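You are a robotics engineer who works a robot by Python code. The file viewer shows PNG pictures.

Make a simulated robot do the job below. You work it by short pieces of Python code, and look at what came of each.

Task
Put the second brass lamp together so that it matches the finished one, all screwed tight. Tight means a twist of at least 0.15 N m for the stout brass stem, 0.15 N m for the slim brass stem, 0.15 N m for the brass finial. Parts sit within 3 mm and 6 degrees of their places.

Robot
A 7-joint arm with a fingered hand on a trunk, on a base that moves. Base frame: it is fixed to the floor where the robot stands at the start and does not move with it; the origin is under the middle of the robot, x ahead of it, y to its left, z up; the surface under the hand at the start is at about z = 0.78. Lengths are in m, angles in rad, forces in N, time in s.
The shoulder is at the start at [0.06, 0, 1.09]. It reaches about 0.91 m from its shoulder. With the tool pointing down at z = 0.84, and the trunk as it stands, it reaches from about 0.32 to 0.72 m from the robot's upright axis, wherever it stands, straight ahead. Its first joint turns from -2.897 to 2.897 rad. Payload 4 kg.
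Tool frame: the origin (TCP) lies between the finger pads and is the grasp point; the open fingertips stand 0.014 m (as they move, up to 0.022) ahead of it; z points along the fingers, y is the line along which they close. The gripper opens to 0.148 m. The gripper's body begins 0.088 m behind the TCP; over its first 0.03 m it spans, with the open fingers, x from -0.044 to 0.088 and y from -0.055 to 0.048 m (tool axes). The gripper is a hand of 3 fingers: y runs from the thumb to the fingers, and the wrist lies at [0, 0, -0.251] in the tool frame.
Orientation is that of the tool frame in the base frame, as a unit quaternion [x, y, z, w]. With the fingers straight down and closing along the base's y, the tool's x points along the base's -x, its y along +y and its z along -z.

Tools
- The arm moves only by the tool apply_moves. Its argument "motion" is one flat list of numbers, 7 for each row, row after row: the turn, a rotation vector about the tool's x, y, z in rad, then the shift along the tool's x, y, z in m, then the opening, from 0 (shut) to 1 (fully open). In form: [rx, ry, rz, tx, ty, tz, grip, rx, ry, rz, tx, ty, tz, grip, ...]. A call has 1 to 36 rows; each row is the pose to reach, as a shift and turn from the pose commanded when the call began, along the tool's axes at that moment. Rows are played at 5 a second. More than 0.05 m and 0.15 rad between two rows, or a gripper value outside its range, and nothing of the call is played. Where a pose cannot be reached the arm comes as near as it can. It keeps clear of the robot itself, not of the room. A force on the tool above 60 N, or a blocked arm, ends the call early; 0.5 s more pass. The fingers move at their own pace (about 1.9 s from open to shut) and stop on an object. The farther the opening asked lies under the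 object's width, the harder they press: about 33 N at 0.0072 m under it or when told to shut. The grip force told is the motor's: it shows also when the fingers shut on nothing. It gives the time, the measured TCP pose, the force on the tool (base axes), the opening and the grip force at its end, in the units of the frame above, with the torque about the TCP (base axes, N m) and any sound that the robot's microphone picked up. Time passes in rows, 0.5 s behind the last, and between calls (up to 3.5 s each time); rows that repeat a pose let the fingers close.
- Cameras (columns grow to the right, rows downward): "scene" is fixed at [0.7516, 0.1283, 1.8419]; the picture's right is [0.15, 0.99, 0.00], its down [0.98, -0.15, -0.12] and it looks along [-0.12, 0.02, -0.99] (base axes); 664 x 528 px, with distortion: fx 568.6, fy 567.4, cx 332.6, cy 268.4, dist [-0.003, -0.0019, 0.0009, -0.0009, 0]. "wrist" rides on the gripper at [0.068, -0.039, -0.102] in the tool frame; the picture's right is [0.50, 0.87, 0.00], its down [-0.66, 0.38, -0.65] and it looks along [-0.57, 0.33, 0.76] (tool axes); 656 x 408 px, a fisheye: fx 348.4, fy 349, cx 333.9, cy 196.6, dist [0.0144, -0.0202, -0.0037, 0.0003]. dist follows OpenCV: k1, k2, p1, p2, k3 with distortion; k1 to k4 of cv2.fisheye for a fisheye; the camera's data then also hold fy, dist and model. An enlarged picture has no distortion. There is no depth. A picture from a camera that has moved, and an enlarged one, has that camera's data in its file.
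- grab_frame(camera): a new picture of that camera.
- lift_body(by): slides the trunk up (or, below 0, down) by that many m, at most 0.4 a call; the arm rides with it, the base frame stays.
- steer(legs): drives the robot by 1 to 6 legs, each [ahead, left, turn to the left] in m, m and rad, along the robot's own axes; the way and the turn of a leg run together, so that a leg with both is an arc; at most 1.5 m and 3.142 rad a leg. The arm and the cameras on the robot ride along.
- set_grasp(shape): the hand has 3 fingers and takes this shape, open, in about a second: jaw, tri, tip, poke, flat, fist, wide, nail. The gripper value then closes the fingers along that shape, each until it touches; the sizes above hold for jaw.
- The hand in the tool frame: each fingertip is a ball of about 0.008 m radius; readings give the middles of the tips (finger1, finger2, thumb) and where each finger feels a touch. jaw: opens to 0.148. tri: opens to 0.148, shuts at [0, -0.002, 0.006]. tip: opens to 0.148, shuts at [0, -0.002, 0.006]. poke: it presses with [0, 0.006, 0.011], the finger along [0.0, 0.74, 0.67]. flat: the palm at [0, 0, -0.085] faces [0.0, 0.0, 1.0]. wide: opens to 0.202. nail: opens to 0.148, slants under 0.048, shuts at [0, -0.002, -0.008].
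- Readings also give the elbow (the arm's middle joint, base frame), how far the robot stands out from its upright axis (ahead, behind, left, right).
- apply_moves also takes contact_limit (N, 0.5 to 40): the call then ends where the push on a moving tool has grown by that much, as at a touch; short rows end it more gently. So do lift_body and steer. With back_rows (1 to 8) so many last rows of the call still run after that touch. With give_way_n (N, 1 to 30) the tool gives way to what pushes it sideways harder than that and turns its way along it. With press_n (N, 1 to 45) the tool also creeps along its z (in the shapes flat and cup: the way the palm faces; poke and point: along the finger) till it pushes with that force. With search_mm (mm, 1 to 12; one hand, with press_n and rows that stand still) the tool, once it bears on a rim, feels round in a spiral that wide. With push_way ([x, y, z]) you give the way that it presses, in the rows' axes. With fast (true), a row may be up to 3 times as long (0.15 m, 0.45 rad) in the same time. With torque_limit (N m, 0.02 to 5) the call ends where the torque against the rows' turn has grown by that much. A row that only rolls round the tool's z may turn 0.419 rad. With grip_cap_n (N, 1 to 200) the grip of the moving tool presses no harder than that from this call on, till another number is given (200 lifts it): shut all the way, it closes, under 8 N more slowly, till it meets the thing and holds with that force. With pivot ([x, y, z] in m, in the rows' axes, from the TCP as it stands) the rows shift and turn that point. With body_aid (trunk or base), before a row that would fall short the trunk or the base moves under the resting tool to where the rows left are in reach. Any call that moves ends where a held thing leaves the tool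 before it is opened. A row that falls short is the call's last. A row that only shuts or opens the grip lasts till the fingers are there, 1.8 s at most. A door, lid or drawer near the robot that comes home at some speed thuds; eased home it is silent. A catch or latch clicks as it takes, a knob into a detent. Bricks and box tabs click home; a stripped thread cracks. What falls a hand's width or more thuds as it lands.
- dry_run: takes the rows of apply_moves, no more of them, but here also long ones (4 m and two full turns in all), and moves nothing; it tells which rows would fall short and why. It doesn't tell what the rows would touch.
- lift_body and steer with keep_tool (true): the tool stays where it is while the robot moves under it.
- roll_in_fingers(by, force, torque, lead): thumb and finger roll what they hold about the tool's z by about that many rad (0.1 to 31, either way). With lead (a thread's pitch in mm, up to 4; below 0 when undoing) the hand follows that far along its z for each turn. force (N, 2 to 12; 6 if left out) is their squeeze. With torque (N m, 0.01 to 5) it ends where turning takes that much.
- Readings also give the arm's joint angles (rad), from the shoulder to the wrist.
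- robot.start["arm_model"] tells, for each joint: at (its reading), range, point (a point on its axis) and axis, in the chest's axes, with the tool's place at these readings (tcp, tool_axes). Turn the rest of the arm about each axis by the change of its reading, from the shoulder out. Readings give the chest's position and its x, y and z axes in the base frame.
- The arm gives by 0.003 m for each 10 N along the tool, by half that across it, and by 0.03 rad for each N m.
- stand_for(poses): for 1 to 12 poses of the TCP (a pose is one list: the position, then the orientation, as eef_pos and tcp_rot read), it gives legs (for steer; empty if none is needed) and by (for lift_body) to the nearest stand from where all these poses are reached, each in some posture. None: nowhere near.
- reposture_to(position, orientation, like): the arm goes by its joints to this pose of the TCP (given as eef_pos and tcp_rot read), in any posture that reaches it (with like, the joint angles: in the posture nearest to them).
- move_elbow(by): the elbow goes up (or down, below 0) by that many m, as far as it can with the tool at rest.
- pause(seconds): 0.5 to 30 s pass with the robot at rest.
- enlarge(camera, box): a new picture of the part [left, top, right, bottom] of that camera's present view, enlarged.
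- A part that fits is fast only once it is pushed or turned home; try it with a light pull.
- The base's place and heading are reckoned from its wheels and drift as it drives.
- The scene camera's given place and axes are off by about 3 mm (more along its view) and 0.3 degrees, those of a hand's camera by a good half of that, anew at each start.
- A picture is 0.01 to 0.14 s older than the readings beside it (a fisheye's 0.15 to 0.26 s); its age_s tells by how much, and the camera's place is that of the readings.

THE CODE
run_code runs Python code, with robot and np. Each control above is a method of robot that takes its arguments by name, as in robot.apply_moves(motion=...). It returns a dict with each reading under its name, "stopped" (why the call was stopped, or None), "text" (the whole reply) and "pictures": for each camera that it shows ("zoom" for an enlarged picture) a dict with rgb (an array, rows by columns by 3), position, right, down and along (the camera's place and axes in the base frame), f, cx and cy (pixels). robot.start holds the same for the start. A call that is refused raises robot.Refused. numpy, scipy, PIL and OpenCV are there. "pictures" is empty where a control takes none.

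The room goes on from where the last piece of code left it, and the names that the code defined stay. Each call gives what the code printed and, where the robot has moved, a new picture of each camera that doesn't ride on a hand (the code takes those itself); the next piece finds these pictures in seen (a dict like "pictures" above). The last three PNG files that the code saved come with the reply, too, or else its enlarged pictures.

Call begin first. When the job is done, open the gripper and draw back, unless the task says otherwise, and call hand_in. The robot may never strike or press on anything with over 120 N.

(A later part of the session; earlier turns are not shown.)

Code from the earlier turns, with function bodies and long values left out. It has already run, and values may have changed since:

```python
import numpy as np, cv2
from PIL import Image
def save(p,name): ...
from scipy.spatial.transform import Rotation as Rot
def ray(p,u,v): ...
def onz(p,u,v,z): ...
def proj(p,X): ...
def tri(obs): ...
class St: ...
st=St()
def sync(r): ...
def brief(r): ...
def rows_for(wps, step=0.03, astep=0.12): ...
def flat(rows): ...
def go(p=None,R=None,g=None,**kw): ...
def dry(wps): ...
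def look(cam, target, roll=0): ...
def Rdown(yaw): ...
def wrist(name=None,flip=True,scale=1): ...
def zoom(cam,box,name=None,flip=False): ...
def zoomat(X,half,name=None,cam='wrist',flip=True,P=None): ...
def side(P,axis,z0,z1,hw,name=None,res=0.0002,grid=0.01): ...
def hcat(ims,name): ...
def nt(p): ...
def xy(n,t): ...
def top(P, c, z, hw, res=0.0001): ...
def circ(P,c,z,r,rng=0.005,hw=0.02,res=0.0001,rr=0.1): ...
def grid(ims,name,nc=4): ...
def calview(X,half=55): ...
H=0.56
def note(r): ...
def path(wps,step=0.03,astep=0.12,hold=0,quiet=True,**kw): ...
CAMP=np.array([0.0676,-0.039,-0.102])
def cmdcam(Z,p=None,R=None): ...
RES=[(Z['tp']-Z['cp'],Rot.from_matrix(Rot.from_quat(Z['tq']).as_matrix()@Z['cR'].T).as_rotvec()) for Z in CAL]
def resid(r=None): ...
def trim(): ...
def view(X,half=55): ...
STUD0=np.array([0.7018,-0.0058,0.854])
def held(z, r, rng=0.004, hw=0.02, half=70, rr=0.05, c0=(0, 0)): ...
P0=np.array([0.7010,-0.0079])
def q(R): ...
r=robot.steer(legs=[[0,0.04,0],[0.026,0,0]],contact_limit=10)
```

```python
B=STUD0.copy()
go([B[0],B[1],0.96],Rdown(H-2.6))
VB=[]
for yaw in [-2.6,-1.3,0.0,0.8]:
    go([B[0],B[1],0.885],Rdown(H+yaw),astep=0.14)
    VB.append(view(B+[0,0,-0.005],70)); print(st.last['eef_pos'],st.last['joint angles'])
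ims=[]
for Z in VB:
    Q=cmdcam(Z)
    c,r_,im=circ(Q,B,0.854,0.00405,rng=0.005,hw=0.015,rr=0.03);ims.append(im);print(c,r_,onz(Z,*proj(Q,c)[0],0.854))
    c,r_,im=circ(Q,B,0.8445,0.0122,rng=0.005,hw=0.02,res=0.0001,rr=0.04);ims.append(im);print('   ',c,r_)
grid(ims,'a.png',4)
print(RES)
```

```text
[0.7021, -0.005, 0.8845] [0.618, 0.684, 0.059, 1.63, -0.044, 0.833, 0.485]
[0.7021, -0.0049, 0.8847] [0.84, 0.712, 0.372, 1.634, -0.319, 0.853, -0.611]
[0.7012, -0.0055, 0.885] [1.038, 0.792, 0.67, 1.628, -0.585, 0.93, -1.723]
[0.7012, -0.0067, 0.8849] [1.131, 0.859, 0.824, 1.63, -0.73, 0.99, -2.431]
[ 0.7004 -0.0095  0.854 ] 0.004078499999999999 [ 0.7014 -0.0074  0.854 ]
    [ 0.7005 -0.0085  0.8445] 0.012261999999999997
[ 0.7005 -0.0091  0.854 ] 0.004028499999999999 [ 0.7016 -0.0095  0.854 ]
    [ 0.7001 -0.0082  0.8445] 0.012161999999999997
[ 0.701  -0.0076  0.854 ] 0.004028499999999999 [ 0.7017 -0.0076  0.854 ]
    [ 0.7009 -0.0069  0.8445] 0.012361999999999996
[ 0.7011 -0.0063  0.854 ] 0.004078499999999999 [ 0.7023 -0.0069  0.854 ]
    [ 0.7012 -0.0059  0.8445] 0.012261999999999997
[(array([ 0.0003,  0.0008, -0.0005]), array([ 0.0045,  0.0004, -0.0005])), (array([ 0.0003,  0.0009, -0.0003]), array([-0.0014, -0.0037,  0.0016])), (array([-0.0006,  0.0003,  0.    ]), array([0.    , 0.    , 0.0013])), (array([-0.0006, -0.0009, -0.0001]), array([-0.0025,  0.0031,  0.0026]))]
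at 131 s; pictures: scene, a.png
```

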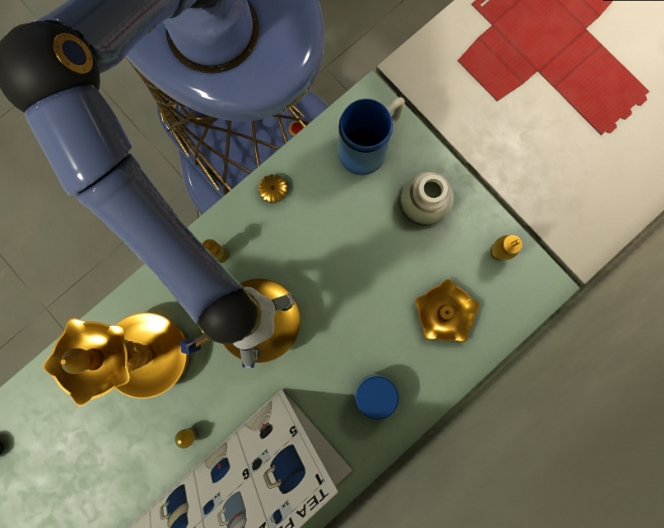

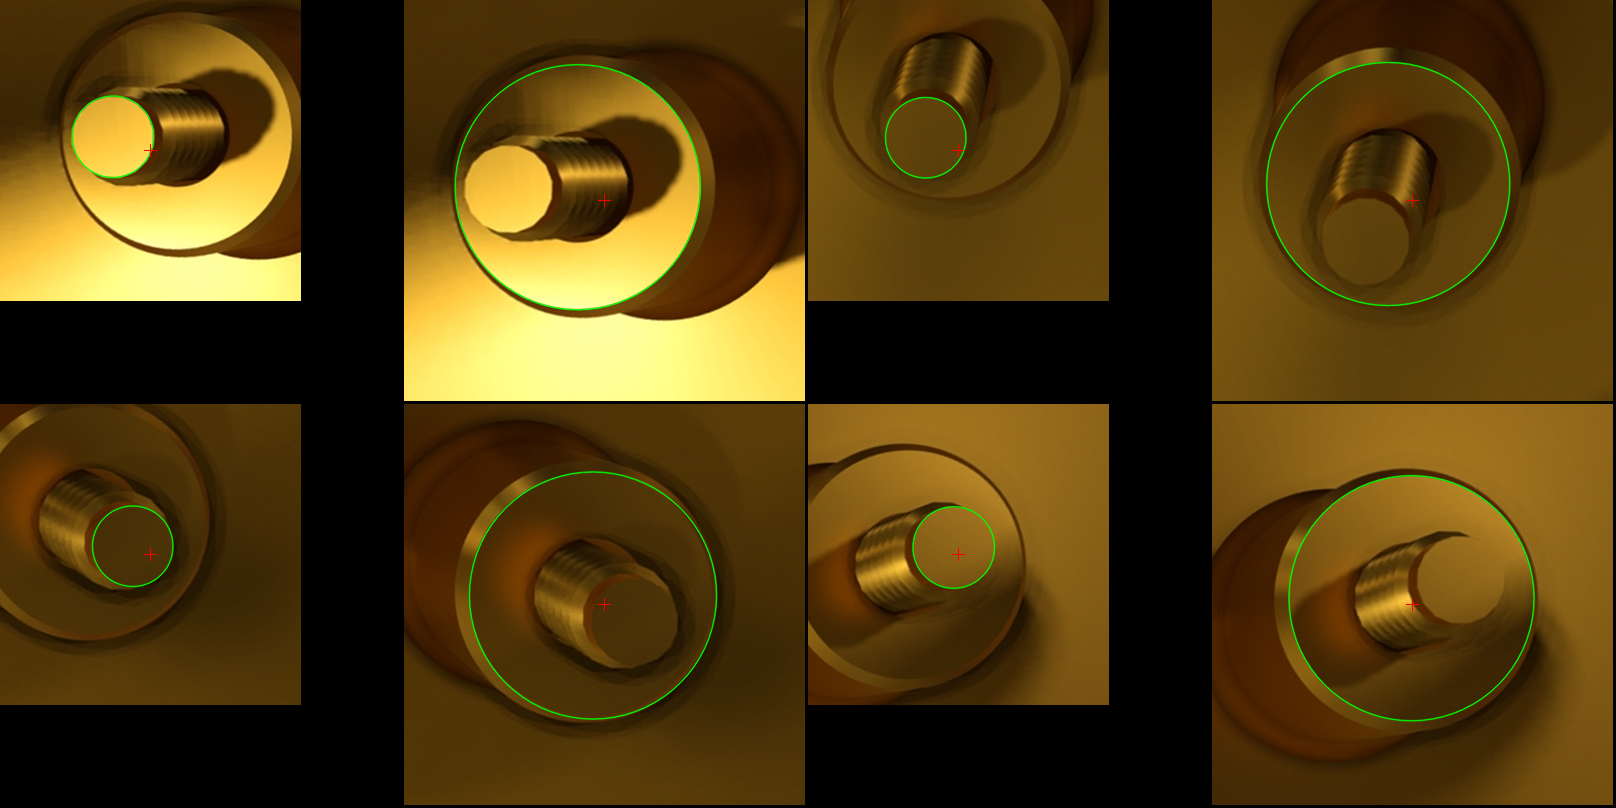

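```python
STUD0=np.array([0.7010,-0.0080,0.8545])
go([B[0],B[1],0.96],Rdown(H))
go([0.68,0.28,0.96])
C=np.array([0.645,0.452,0.8605])
go([C[0],C[1],0.925],g=0.6,quiet=False)
VS=[view(C+[0,0,0.01],70)]
ims=[]
for Z in VS:
    Q=cmdcam(Z)
    c,r_,im=circ(Q,C,0.8605,0.016,rng=0.008,hw=0.03,res=0.0002,rr=0.04);ims.append(im);print(c,r_)
    c,r_,im=circ(Q,c,0.8905,0.0032,rng=0.004,hw=0.012,rr=0.1);ims.append(im);print('  ',c,r_)
grid(ims,'a.png',4);wrist('b.png',scale=2)
```

```text
time_s: 137.3 | stopped: None | eef_pos: [0.6461, 0.453, 0.9244] | tcp_rot: [-0.276, 0.961, -0.001, -0.001] | force: [0.3, 0.2, -0.1] | torque: [0.04, 0.05, -0.01] | grip_width: 0.0881 | grasp_force: 0.0 | joint angles: [-0.01, 1.134, 0.642, 0.749, -0.586, 1.389, -1.129]
[0.6448 0.4513 0.8605] 0.01655999999999999
   [0.6453 0.4512 0.8905] 0.003480000000000002
at 138 s; pictures: scene, a.png, b.png
```

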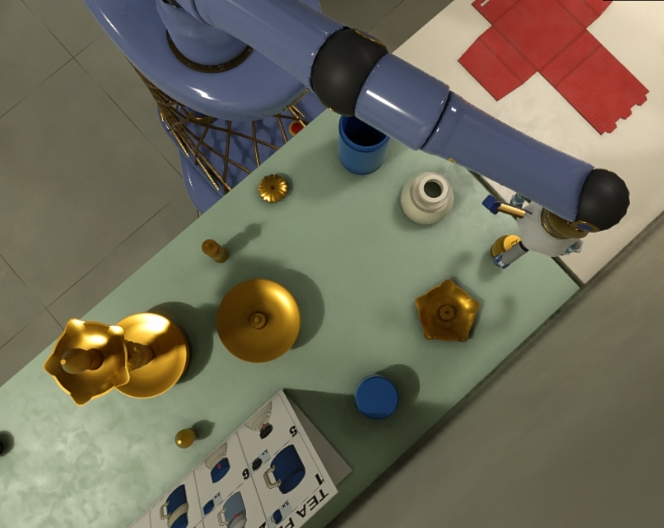

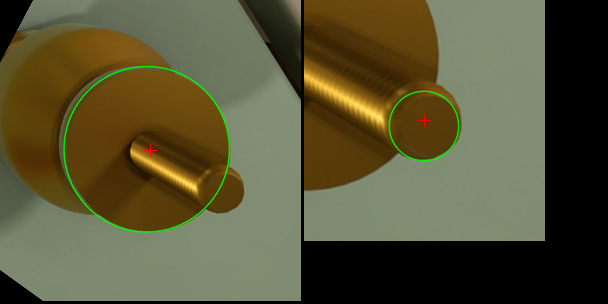

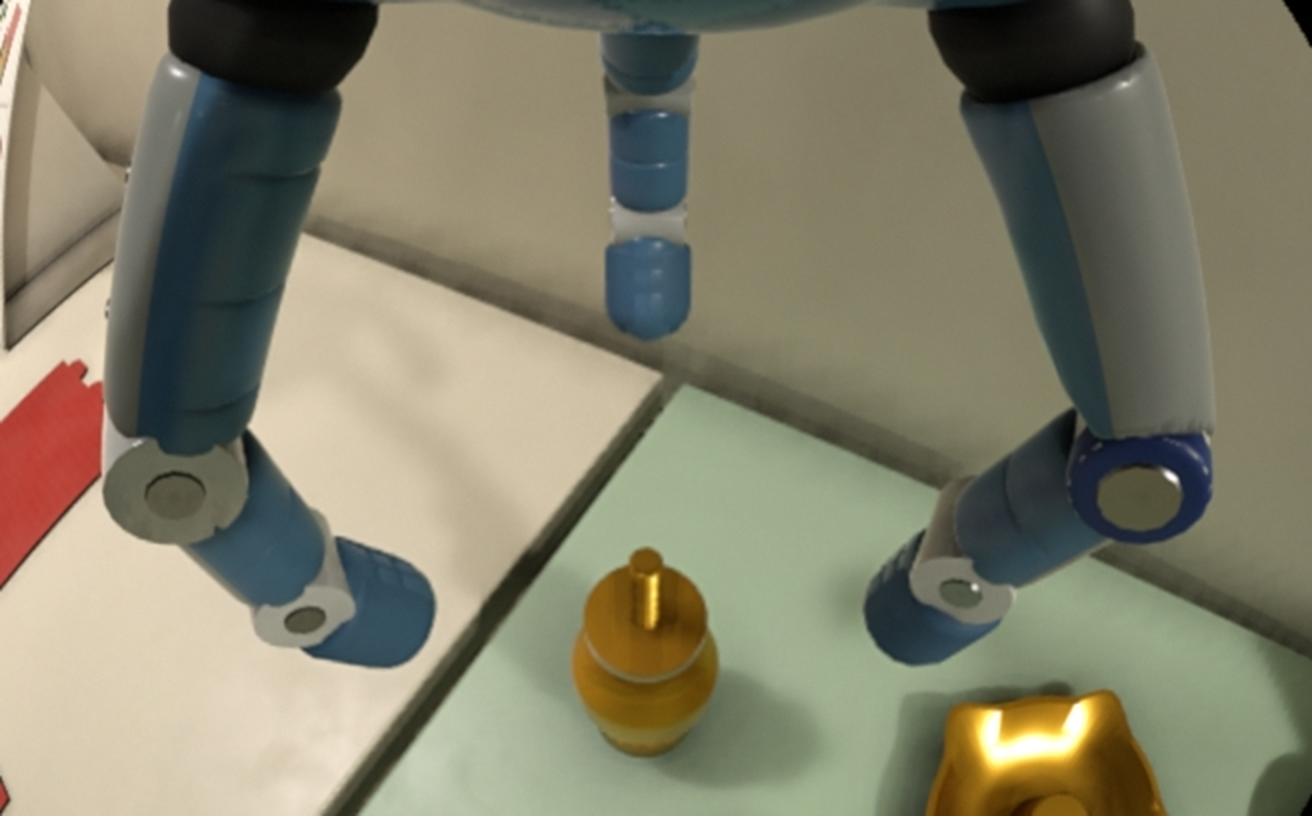

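```python
r=go([0.6448,0.4513,0.85],g=0.45,step=0.015,quiet=False)
r=go([0.6448,0.4513,0.8275],step=0.005,contact_limit=4,quiet=False);print(r['elbow'])
c,r_,im=held(-0.033,0.0162,rng=0.005,hw=0.024,half=85,rr=0.04);print(c,r_)
c2,r_,im2=held(-0.063,0.0032,rng=0.005,hw=0.012,half=50,rr=0.1);print(c2,r_)
grid([im,im2],'a.png');wrist('b.png',scale=2)
```

```text
time_s: 139.4 | stopped: None | eef_pos: [0.6434, 0.4532, 0.8505] | tcp_rot: [-0.276, 0.961, -0.001, 0.0] | force: [0.0, 0.1, 0.1] | torque: [-0.03, 0.03, -0.03] | grip_width: 0.0665 | grasp_force: 0.1 | joint angles: [0.014, 1.222, 0.658, 0.836, -0.653, 1.244, -1.084]
time_s: 140.9 | stopped: None | eef_pos: [0.6441, 0.4497, 0.8284] | tcp_rot: [-0.276, 0.961, -0.001, 0.0] | force: [-0.5, 0.2, -0.4] | torque: [-0.01, -0.01, 0.01] | grip_width: 0.0665 | grasp_force: 0.1 | joint angles: [0.016, 1.253, 0.644, 0.84, -0.658, 1.206, -1.084]
[0.4703, 0.1932, 1.1685]
[-0.0032  0.0015 -0.033 ] 0.016501999999999992
[-0.0048  0.0022 -0.063 ] 0.0030800000000000007
at 142 s; pictures: scene, a.png, b.png
```

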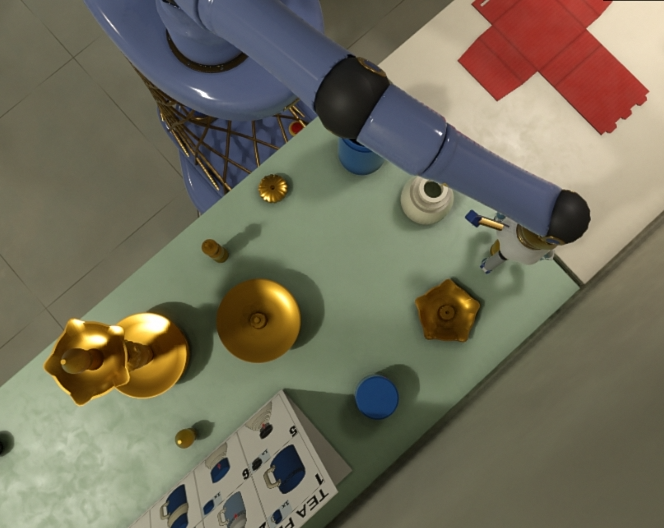

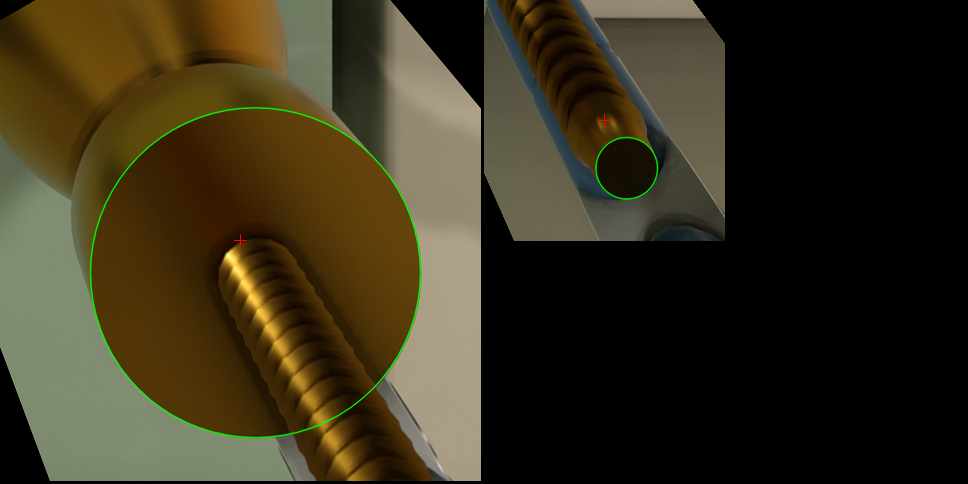

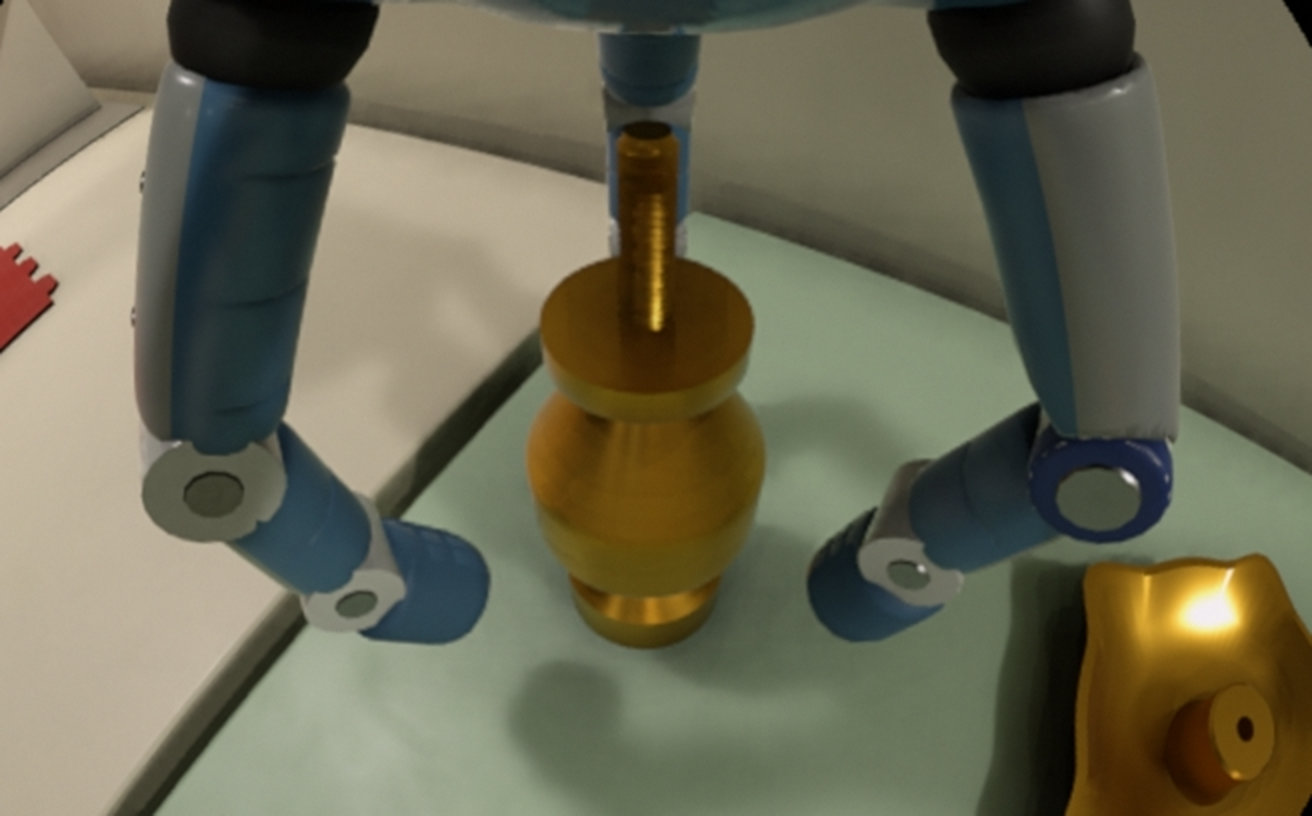

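```python
go(st.p+st.R@np.array([-0.001,0.0003,0]),g=0.36,hold=1)
r=go(g=0.0,hold=2,grip_cap_n=200);print(r['grip_width'],r['grasp_force'],r['touch'],r['force'],r['fingertips'])
go(st.p+[0,0,0.015],step=0.005)
r=robot.pause(seconds=1);note(r);print(r['mean force'],r['touch'],r['grasp_force'])
c,r_,im=held(-0.035,0.016,rng=0.005,hw=0.024,half=85,rr=0.04);print(c,r_)
c2,r_,im2=held(-0.065,0.003,rng=0.005,hw=0.012,half=50,rr=0.1);print(c2,r_)
grid([im,im2],'a.png');wrist('b.png',scale=2)
```

```text
0.0407 32.6 [[0.0196, 0.0123, 0.0039], [-0.021, 0.0122, 0.0038], [0.0001, -0.018, 0.0055]] [0.9, -1.5, -1.7] [[0.0242, 0.0142, 0.0038], [-0.0233, 0.0147, 0.0038], [-0.0004, -0.0228, 0.0039]]
[-0.04, 0.06, -6.81] [[0.0199, 0.0135, 0.0048], [-0.0204, 0.0121, 0.0041], [0.0004, -0.018, 0.0053]] 33.1
[-0.0007  0.0037 -0.035 ] 0.016159999999999994
[-0.0018  0.005  -0.065 ] 0.003000000000000001
at 147 s; pictures: scene, a.png, b.png
```

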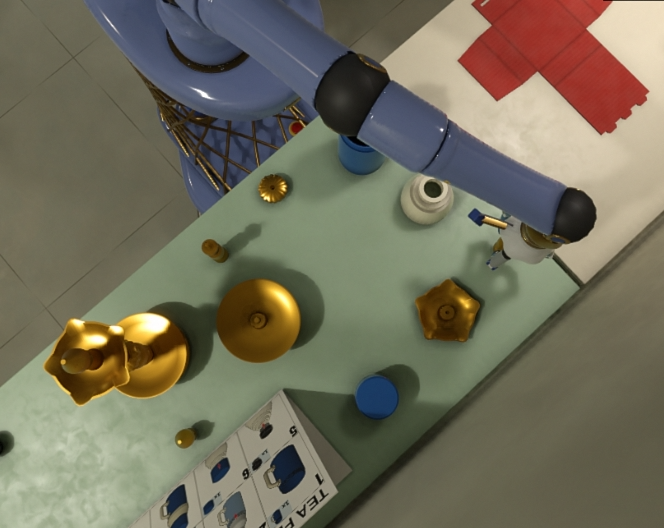

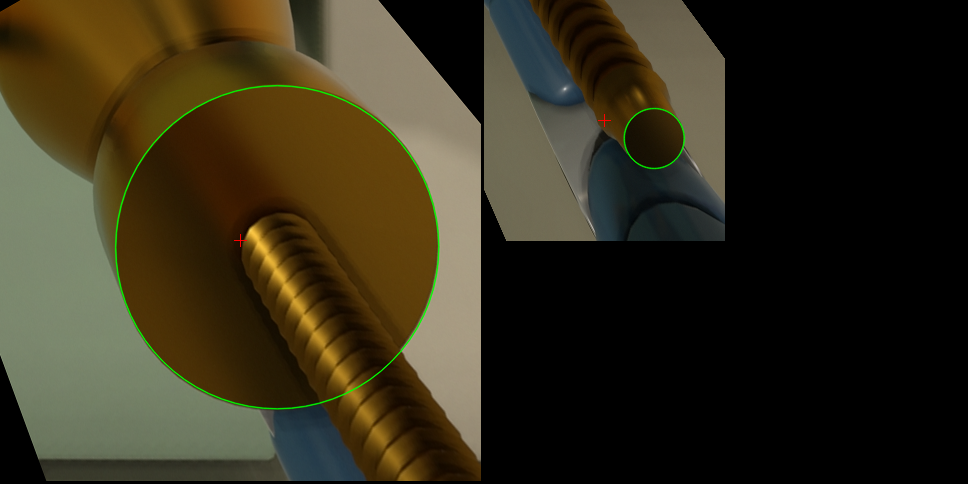

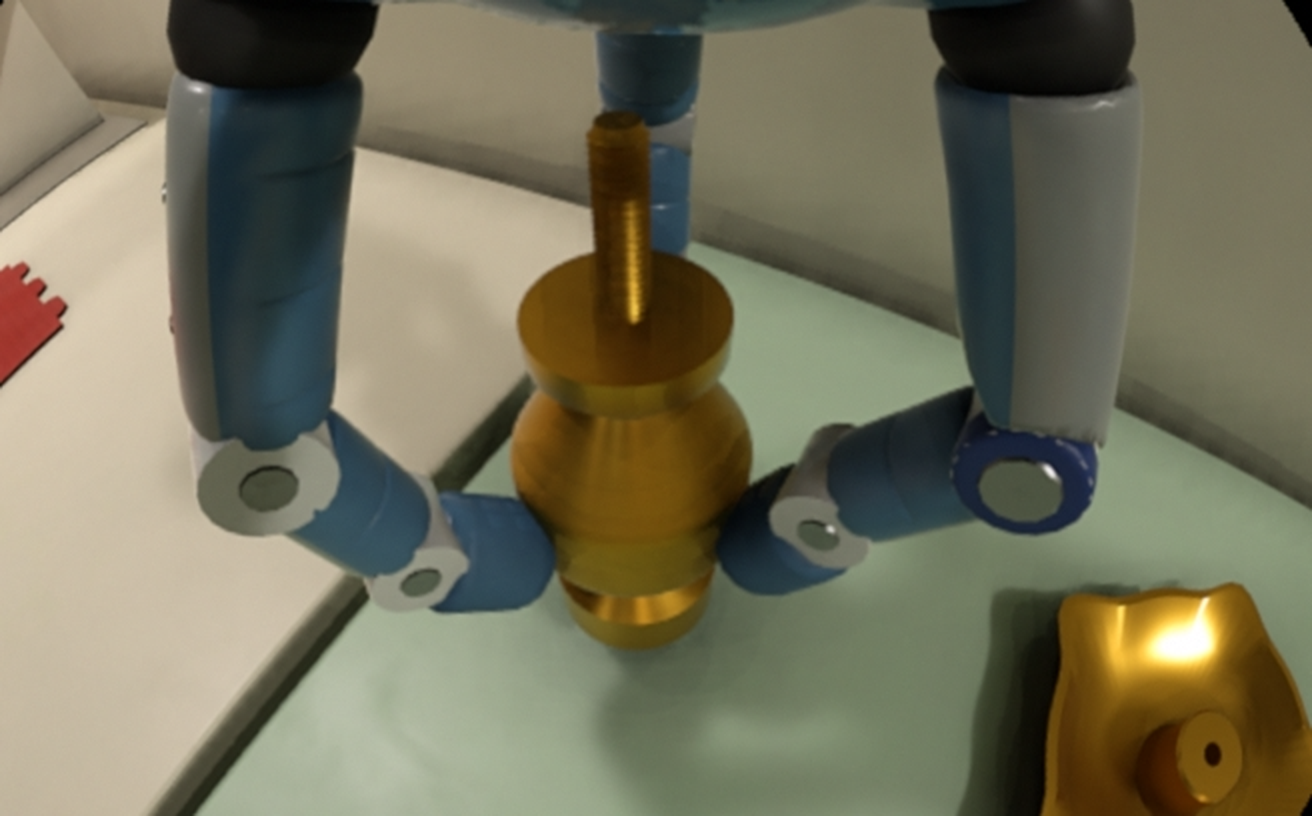

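```python
go(st.p+[0,0,-0.015],step=0.004,hold=1,quiet=False)
go(g=0.38,hold=2,quiet=False)
def upright(z1,r1,z2,r2,show=None,c0=(0,0)):
    c,ra,im=held(z1,r1,rng=0.005,hw=r1+0.008,half=85,rr=0.05,c0=c0)
    c2,rb,im2=held(z2,r2,rng=0.006,hw=0.012,half=50,rr=0.1,c0=c0)
    # common depth error that puts both circles on one line along tool z
    d1=(c-CAMP)/(c[2]-CAMP[2]);d2=(c2-CAMP)/(c2[2]-CAMP[2])
    A=(d1-d2)[:2];dz=-(A@(c-c2)[:2])/(A@A)
    if show: grid([im,im2],show)
    print('raw',c,ra,c2,rb,'-> dz',round(dz,4),c+d1*dz,c2+d2*dz,'r',round(ra*(1+dz/(c[2]-CAMP[2])),5))
    return c+d1*dz
c=upright(-0.035,0.016,-0.065,0.003,'a.png')
```

```text
time_s: 149.0 | stopped: None | eef_pos: [0.6457, 0.4515, 0.8283] | tcp_rot: [-0.276, 0.961, -0.001, 0.0] | force: [0.5, -1.1, -6.9] | torque: [-0.02, 0.01, 0.02] | grip_width: 0.0406 | grasp_force: 32.5 | joint angles: [0.009, 1.257, 0.637, 0.833, -0.653, 1.208, -1.087]
time_s: 150.6 | stopped: None | eef_pos: [0.6457, 0.4517, 0.827] | tcp_rot: [-0.276, 0.961, -0.001, 0.0] | force: [0.5, -0.1, -0.2] | torque: [0.03, 0.01, 0.02] | grip_width: 0.0554 | grasp_force: 0.1 | joint angles: [0.009, 1.258, 0.639, 0.827, -0.653, 1.21, -1.089]
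raw [ 0.0003  0.0013 -0.035 ] 0.015999999999999993 [ 0.0002  0.0013 -0.065 ] 0.002950000000000001 -> dz -0.0001 [ 0.0004  0.0012 -0.0351] [ 0.0004  0.0012 -0.0651] r 0.01598
at 152 s; pictures: scene, a.png
```

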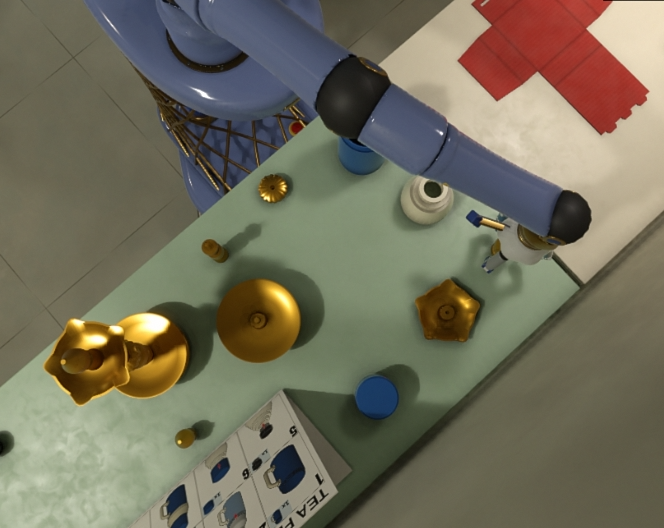

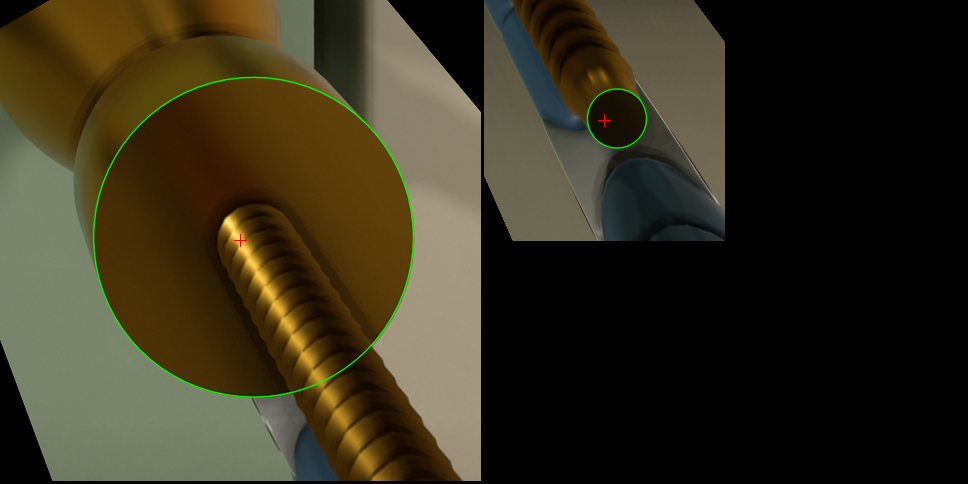

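```python
go(st.p+st.R@np.array([0.0004,-0.0015,0]),hold=2)
c=upright(-0.035,0.016,-0.065,0.003)
r=go(g=0.0,hold=2);print(r['grip_width'],r['grasp_force'],r['touch'],r['force'])
c=upright(-0.035,0.016,-0.065,0.003)
go(st.p+[0,0,0.015],step=0.005)
r=robot.pause(seconds=1);note(r);print(r['mean force'],r['touch'],r['grasp_force'])
c=upright(-0.035,0.016,-0.065,0.003,'a.png')
wrist('b.png',scale=2)
```

```text
raw [-0.0013  0.003  -0.035 ] 0.016099999999999996 [-0.0017  0.0031 -0.065 ] 0.003000000000000001 -> dz -0.0004 [-0.0008  0.0027 -0.0354] [-0.0009  0.0026 -0.0654] r 0.016
0.0371 23.3 [[0.0192, 0.011, 0.0063], [-0.0231, 0.0131, 0.0056], [-0.0003, -0.0162, 0.0056]] [-0.7, -1.7, -0.1]
raw [-0.0021  0.0036 -0.035 ] 0.016249999999999994 [-0.0031  0.0041 -0.065 ] 0.003050000000000001 -> dz -0.0011 [-0.001   0.0029 -0.0361] [-0.001   0.0028 -0.0661] r 0.01598
[0.02, -0.01, -6.78] [[0.0194, 0.0116, 0.0059], [-0.0218, 0.0142, 0.0056], [0.0001, -0.0164, 0.0038]] 32.5
raw [-0.0014  0.0051 -0.035 ] 0.01679999999999999 [ 0.0042  0.0031 -0.065 ] 0.0033000000000000017 -> dz 0.0069 [-0.0085  0.0096 -0.0281] [-0.0076  0.0109 -0.0581] r 0.01853
at 159 s; pictures: scene, a.png, b.png
```

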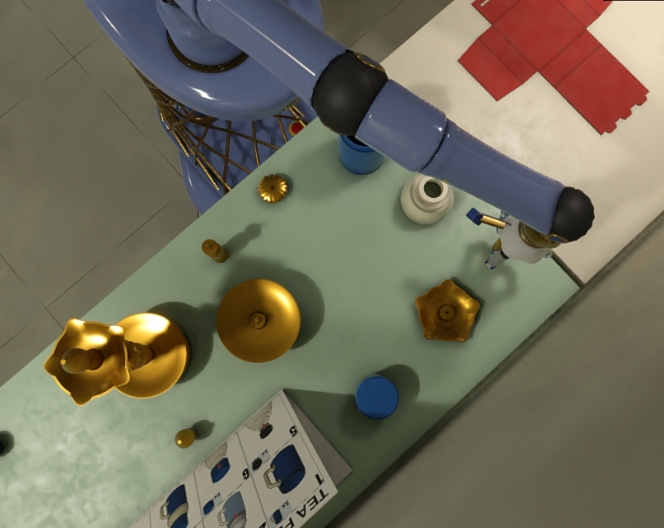

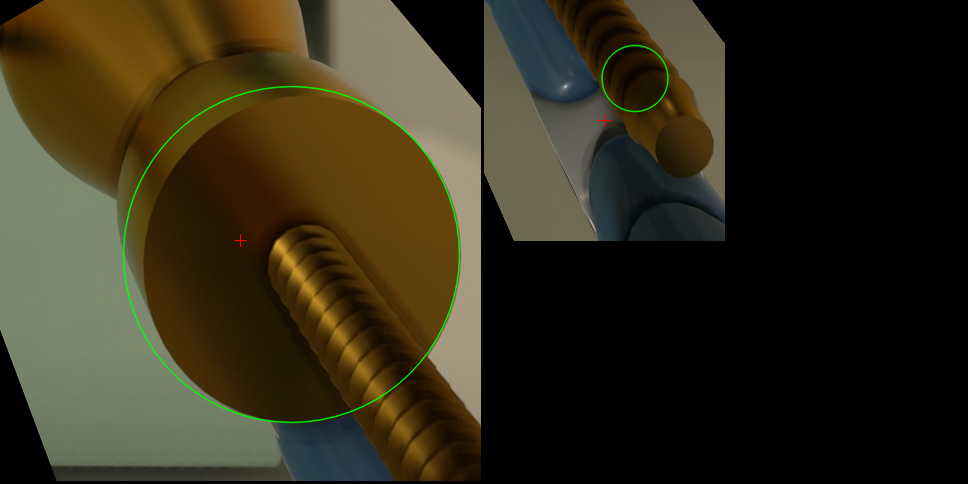

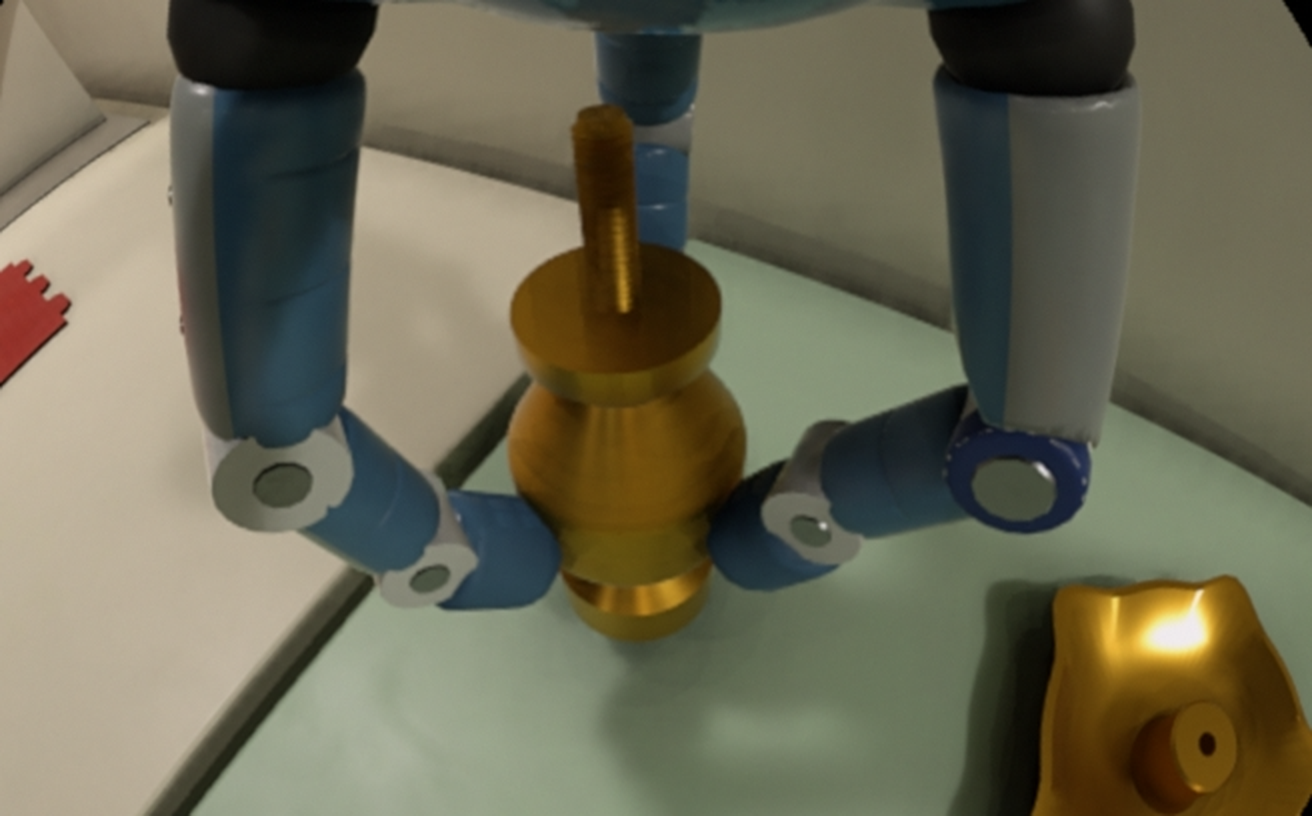

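```python
go(st.p+[0,0,-0.0155],step=0.004,hold=1,quiet=False)
go(g=0.5,hold=2,quiet=False)
r=robot.set_grasp(shape='tri');note(r);st.g=1.0;print(r['fingertips'],r['grip_width'])
r=go(g=0.38,hold=2);print(r['fingertips'],r['grip_width'])
c=upright(-0.035,0.016,-0.065,0.003)
go(st.p+st.R@np.array([c[0],c[1]-0.001,0]),hold=2)
c=upright(-0.035,0.016,-0.065,0.003)
r=go(g=0.0,hold=6,grip_cap_n=18);print(r['grip_width'],r['grasp_force'],r['touch'],r['force'])
r=robot.pause(seconds=2);note(r);print(r['grip_width'],r['grasp_force'],r['touch'],r['mean force'])
c=upright(-0.035,0.016,-0.065,0.003)
go(st.p+[0,0,0.015],step=0.005)
r=robot.pause(seconds=1);note(r);print(r['mean force'],r['touch'],r['grasp_force'])
c=upright(-0.035,0.016,-0.065,0.003,'a.png')
wrist('b.png',scale=2)
```

```text
time_s: 160.1 | stopped: None | eef_pos: [0.6442, 0.4485, 0.8273] | tcp_rot: [-0.276, 0.961, -0.001, 0.0] | force: [0.0, -0.5, -6.6] | torque: [-0.06, -0.04, 0.01] | grip_width: 0.0375 | grasp_force: 33.0 | joint angles: [0.016, 1.246, 0.632, 0.853, -0.648, 1.197, -1.086]
time_s: 161.9 | stopped: None | eef_pos: [0.6437, 0.4486, 0.8268] | tcp_rot: [-0.276, 0.961, -0.001, 0.0] | force: [0.4, 0.1, -0.8] | torque: [0.0, -0.01, 0.0] | grip_width: 0.0739 | grasp_force: 0.0 | joint angles: [0.016, 1.246, 0.632, 0.853, -0.648, 1.194, -1.086]
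[[0.0717, 0.0414, 0.0065], [-0.0709, 0.0412, 0.0059], [-0.0003, -0.0823, 0.006]] 0.1405
[[0.0312, 0.0184, 0.0062], [-0.0317, 0.0184, 0.0059], [-0.0001, -0.036, 0.0063]] 0.0561
raw [-0.0024  0.0026 -0.035 ] 0.016149999999999994 [-0.0033  0.0029 -0.065 ] 0.003000000000000001 -> dz -0.0009 [-0.0014  0.002  -0.0359] [-0.0015  0.0019 -0.0659] r 0.01592
raw [-0.0002  0.0019 -0.035 ] 0.015999999999999993 [-0.0004  0.002  -0.065 ] 0.002950000000000001 -> dz -0.0002 [ 0.0001  0.0018 -0.0352] [ 0.      0.0017 -0.0652] r 0.01594
0.0376 12.3 [[0.019, 0.0119, 0.0055], [-0.0202, 0.0122, 0.0057], [-0.0002, -0.0183, 0.0061]] [0.1, -0.1, -0.8]
0.0376 12.4 [[0.0186, 0.0126, 0.0046], [-0.0193, 0.0122, 0.0055], [0.0, -0.0181, 0.0056]] [0.49, -0.48, 0.17]
raw [-0.0003  0.0022 -0.035 ] 0.016099999999999996 [-0.0009  0.0026 -0.065 ] 0.003000000000000001 -> dz -0.0007 [ 0.0003  0.0018 -0.0357] [ 0.0004  0.0018 -0.0657] r 0.01594
[-0.2, -0.01, -6.75] [[0.0186, 0.0128, 0.0056], [-0.0208, 0.0125, 0.0059], [0.0007, -0.0178, 0.0044]] 18.2
raw [-0.0003  0.0036 -0.035 ] 0.015899999999999997 [-0.0006  0.0043 -0.065 ] 0.0029000000000000007 -> dz -0.0007 [ 0.0004  0.0032 -0.0357] [ 0.0006  0.0035 -0.0657] r 0.01574
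at 176 s; pictures: scene, a.png, b.png
```

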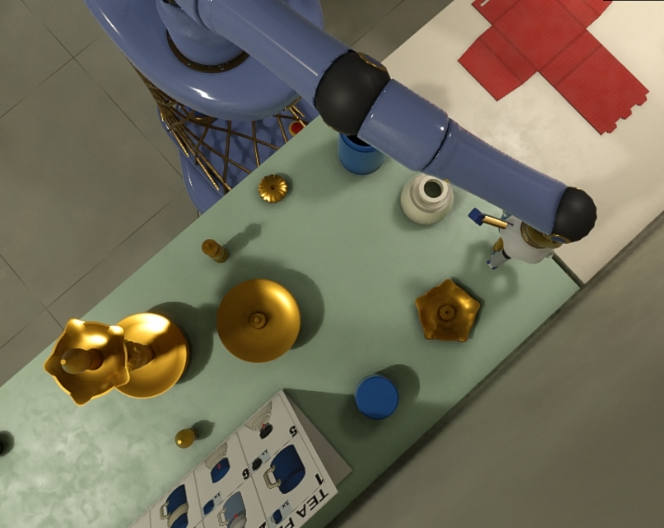

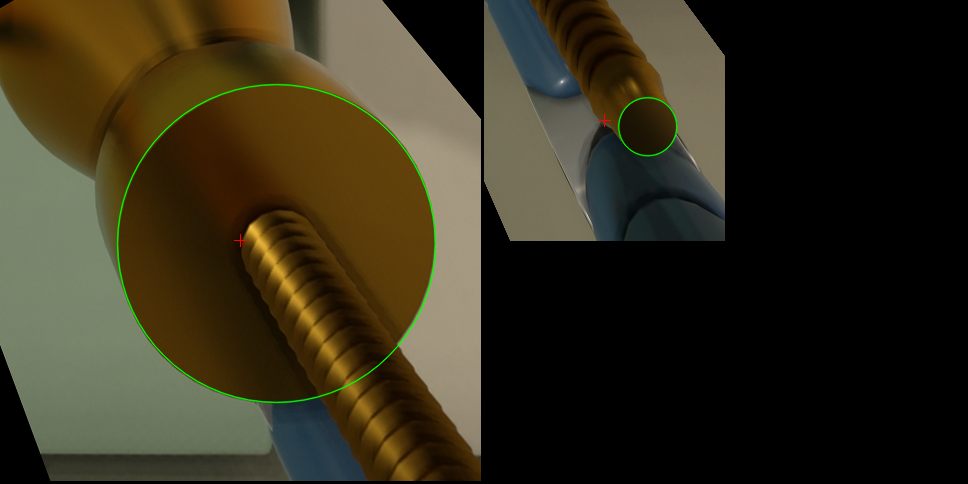

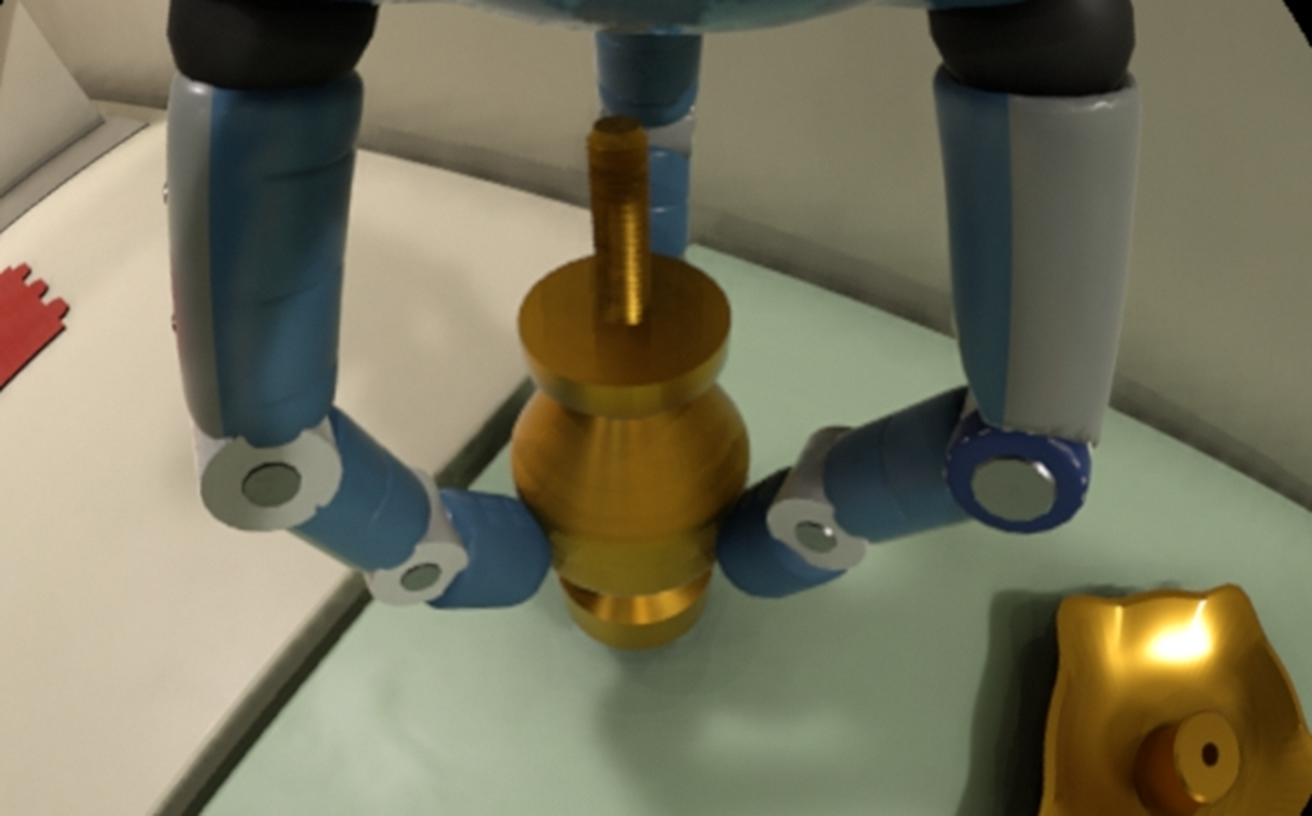

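```python
def Ralign(yaw,d):
    d=np.array(d,float);d/=np.linalg.norm(d)
    ax=np.cross(d,[0,0,1.]);a=np.arcsin(np.linalg.norm(ax))
    return Rdown(yaw)@(Rot.from_rotvec(ax/np.linalg.norm(ax)*a).as_matrix() if a>1e-6 else np.eye(3))
go([st.p[0],st.p[1],0.90],step=0.015)
go([0.68,0.28,0.95],step=0.02)
bt=np.array([0.0003,0.0018,0.048]);dt=np.array([0,-0.017,1.])
R=Ralign(H+0.8,dt);print(R@dt)
go(STUD0+[0,0,0.06]-R@bt,R,step=0.02,astep=0.08,quiet=False)
c=upright(-0.035,0.016,-0.065,0.003)
Z=view(STUD0,45);Q=cmdcam(Z)
c,r_,im=circ(Q,STUD0,0.8545,0.00405,rng=0.004,hw=0.015,rr=0.03);print(c,r_)
c2,r_,im2=circ(Q,STUD0,0.8445,0.0122,rng=0.004,hw=0.02,rr=0.03);print(c2,r_)
grid([im,im2],'a.png');wrist('b.png',scale=2);print(RES[-6:])
```

```text
[ 0.     -0.     -1.0001]
time_s: 183.4 | stopped: None | eef_pos: [0.7039, -0.0086, 0.9643] | tcp_rot: [-0.629, 0.778, 0.006, -0.004] | force: [0.3, 0.8, -6.3] | torque: [-0.05, -0.05, -0.03] | grip_width: 0.037 | grasp_force: 17.9 | joint angles: [1.182, 0.766, 0.925, 1.545, -0.639, 1.173, -2.501]
raw [ 0.0001  0.0042 -0.035 ] 0.015899999999999997 [ 0.0003  0.0047 -0.065 ] 0.0028500000000000005 -> dz -0.0001 [ 0.0002  0.0041 -0.0351] [ 0.0005  0.0045 -0.0651] r 0.01588
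[ 0.7013 -0.0072  0.8545] 0.0041284999999999985
[ 0.7011 -0.0062  0.8445] 0.012034
[(array([-0.0003, -0.0021,  0.0006]), array([-0.0019, -0.0006, -0.0007])), (array([-0.0013, -0.0001,  0.0023]), array([-0.0019, -0.0006, -0.0007])), (array([-0.0013, -0.0001,  0.0023]), array([-0.0019, -0.0006, -0.0007])), (array([-0.0008, -0.0015,  0.0011]), array([-0.0021, -0.0026, -0.0018])), (array([-0.0008, -0.0014,  0.001 ]), array([-0.0021, -0.0026, -0.0018])), (array([-0.0008, -0.0014,  0.001 ]), array([-0.0021, -0.0026, -0.0018]))]
at 185 s; pictures: scene, a.png, b.png
```

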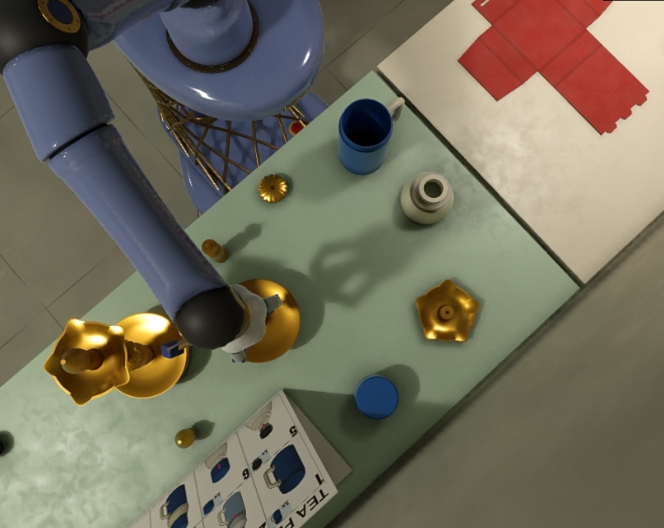

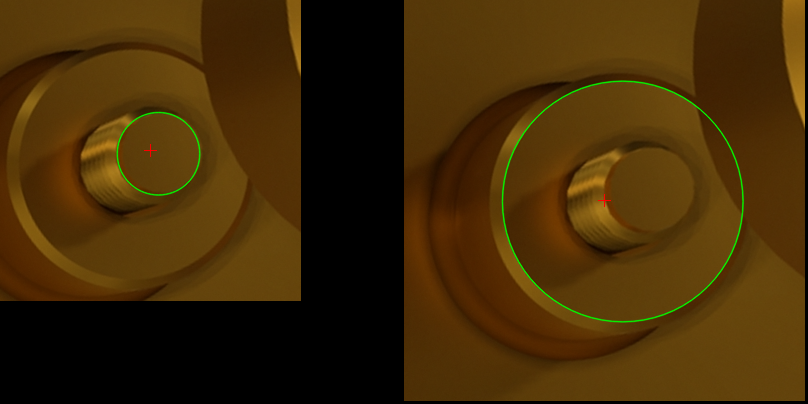

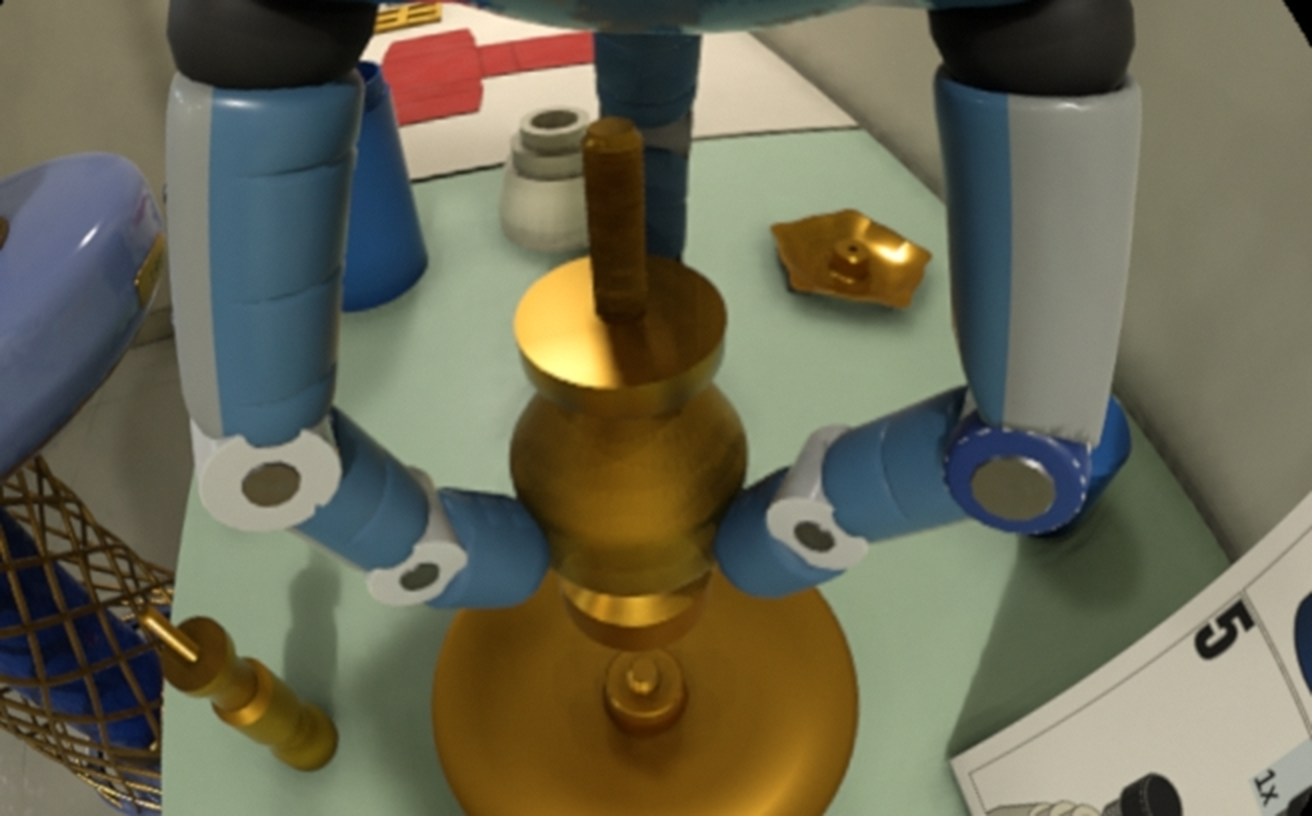

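```python
def overlay(Q,circles,name=None,col=(0,255,0)):
    im=np.ascontiguousarray(Q['rgb']).copy();th=np.linspace(0,2*np.pi,72,endpoint=False)
    for c,r in circles:
        pts=np.array(c)+r*np.stack([np.cos(th),np.sin(th),0*th],1)
        for u,v in proj(Q,pts): cv2.circle(im,(int(round(u)),int(round(v))),1,col,-1)
    im=im[::-1,::-1]
    if name: Image.fromarray(im).save(name)
    return im
Z=view(STUD0+[0,0,0.055],48);Q=cmdcam(Z)
c,r_,im=circ(Q,STUD0,0.9145,0.018,rng=0.003,hw=0.028,rr=0.0);print(c,r_)
c3,r_,im3=circ(Q,STUD0,0.929,0.018,rng=0.003,hw=0.028,rr=0.0);print(c3,r_)
grid([im,im3],'a.png')
overlay(Q,[([*c[:2],0.9145],0.018),([*c[:2],0.929],0.018),([*c[:2],0.9495],0.022),([*c[:2],0.8545],0.004)],'b.png');
```

```text
[ 0.7006 -0.0079  0.9145] 0.018
[ 0.7006 -0.0079  0.929 ] 0.018
at 185 s; pictures: scene, a.png, b.png
```

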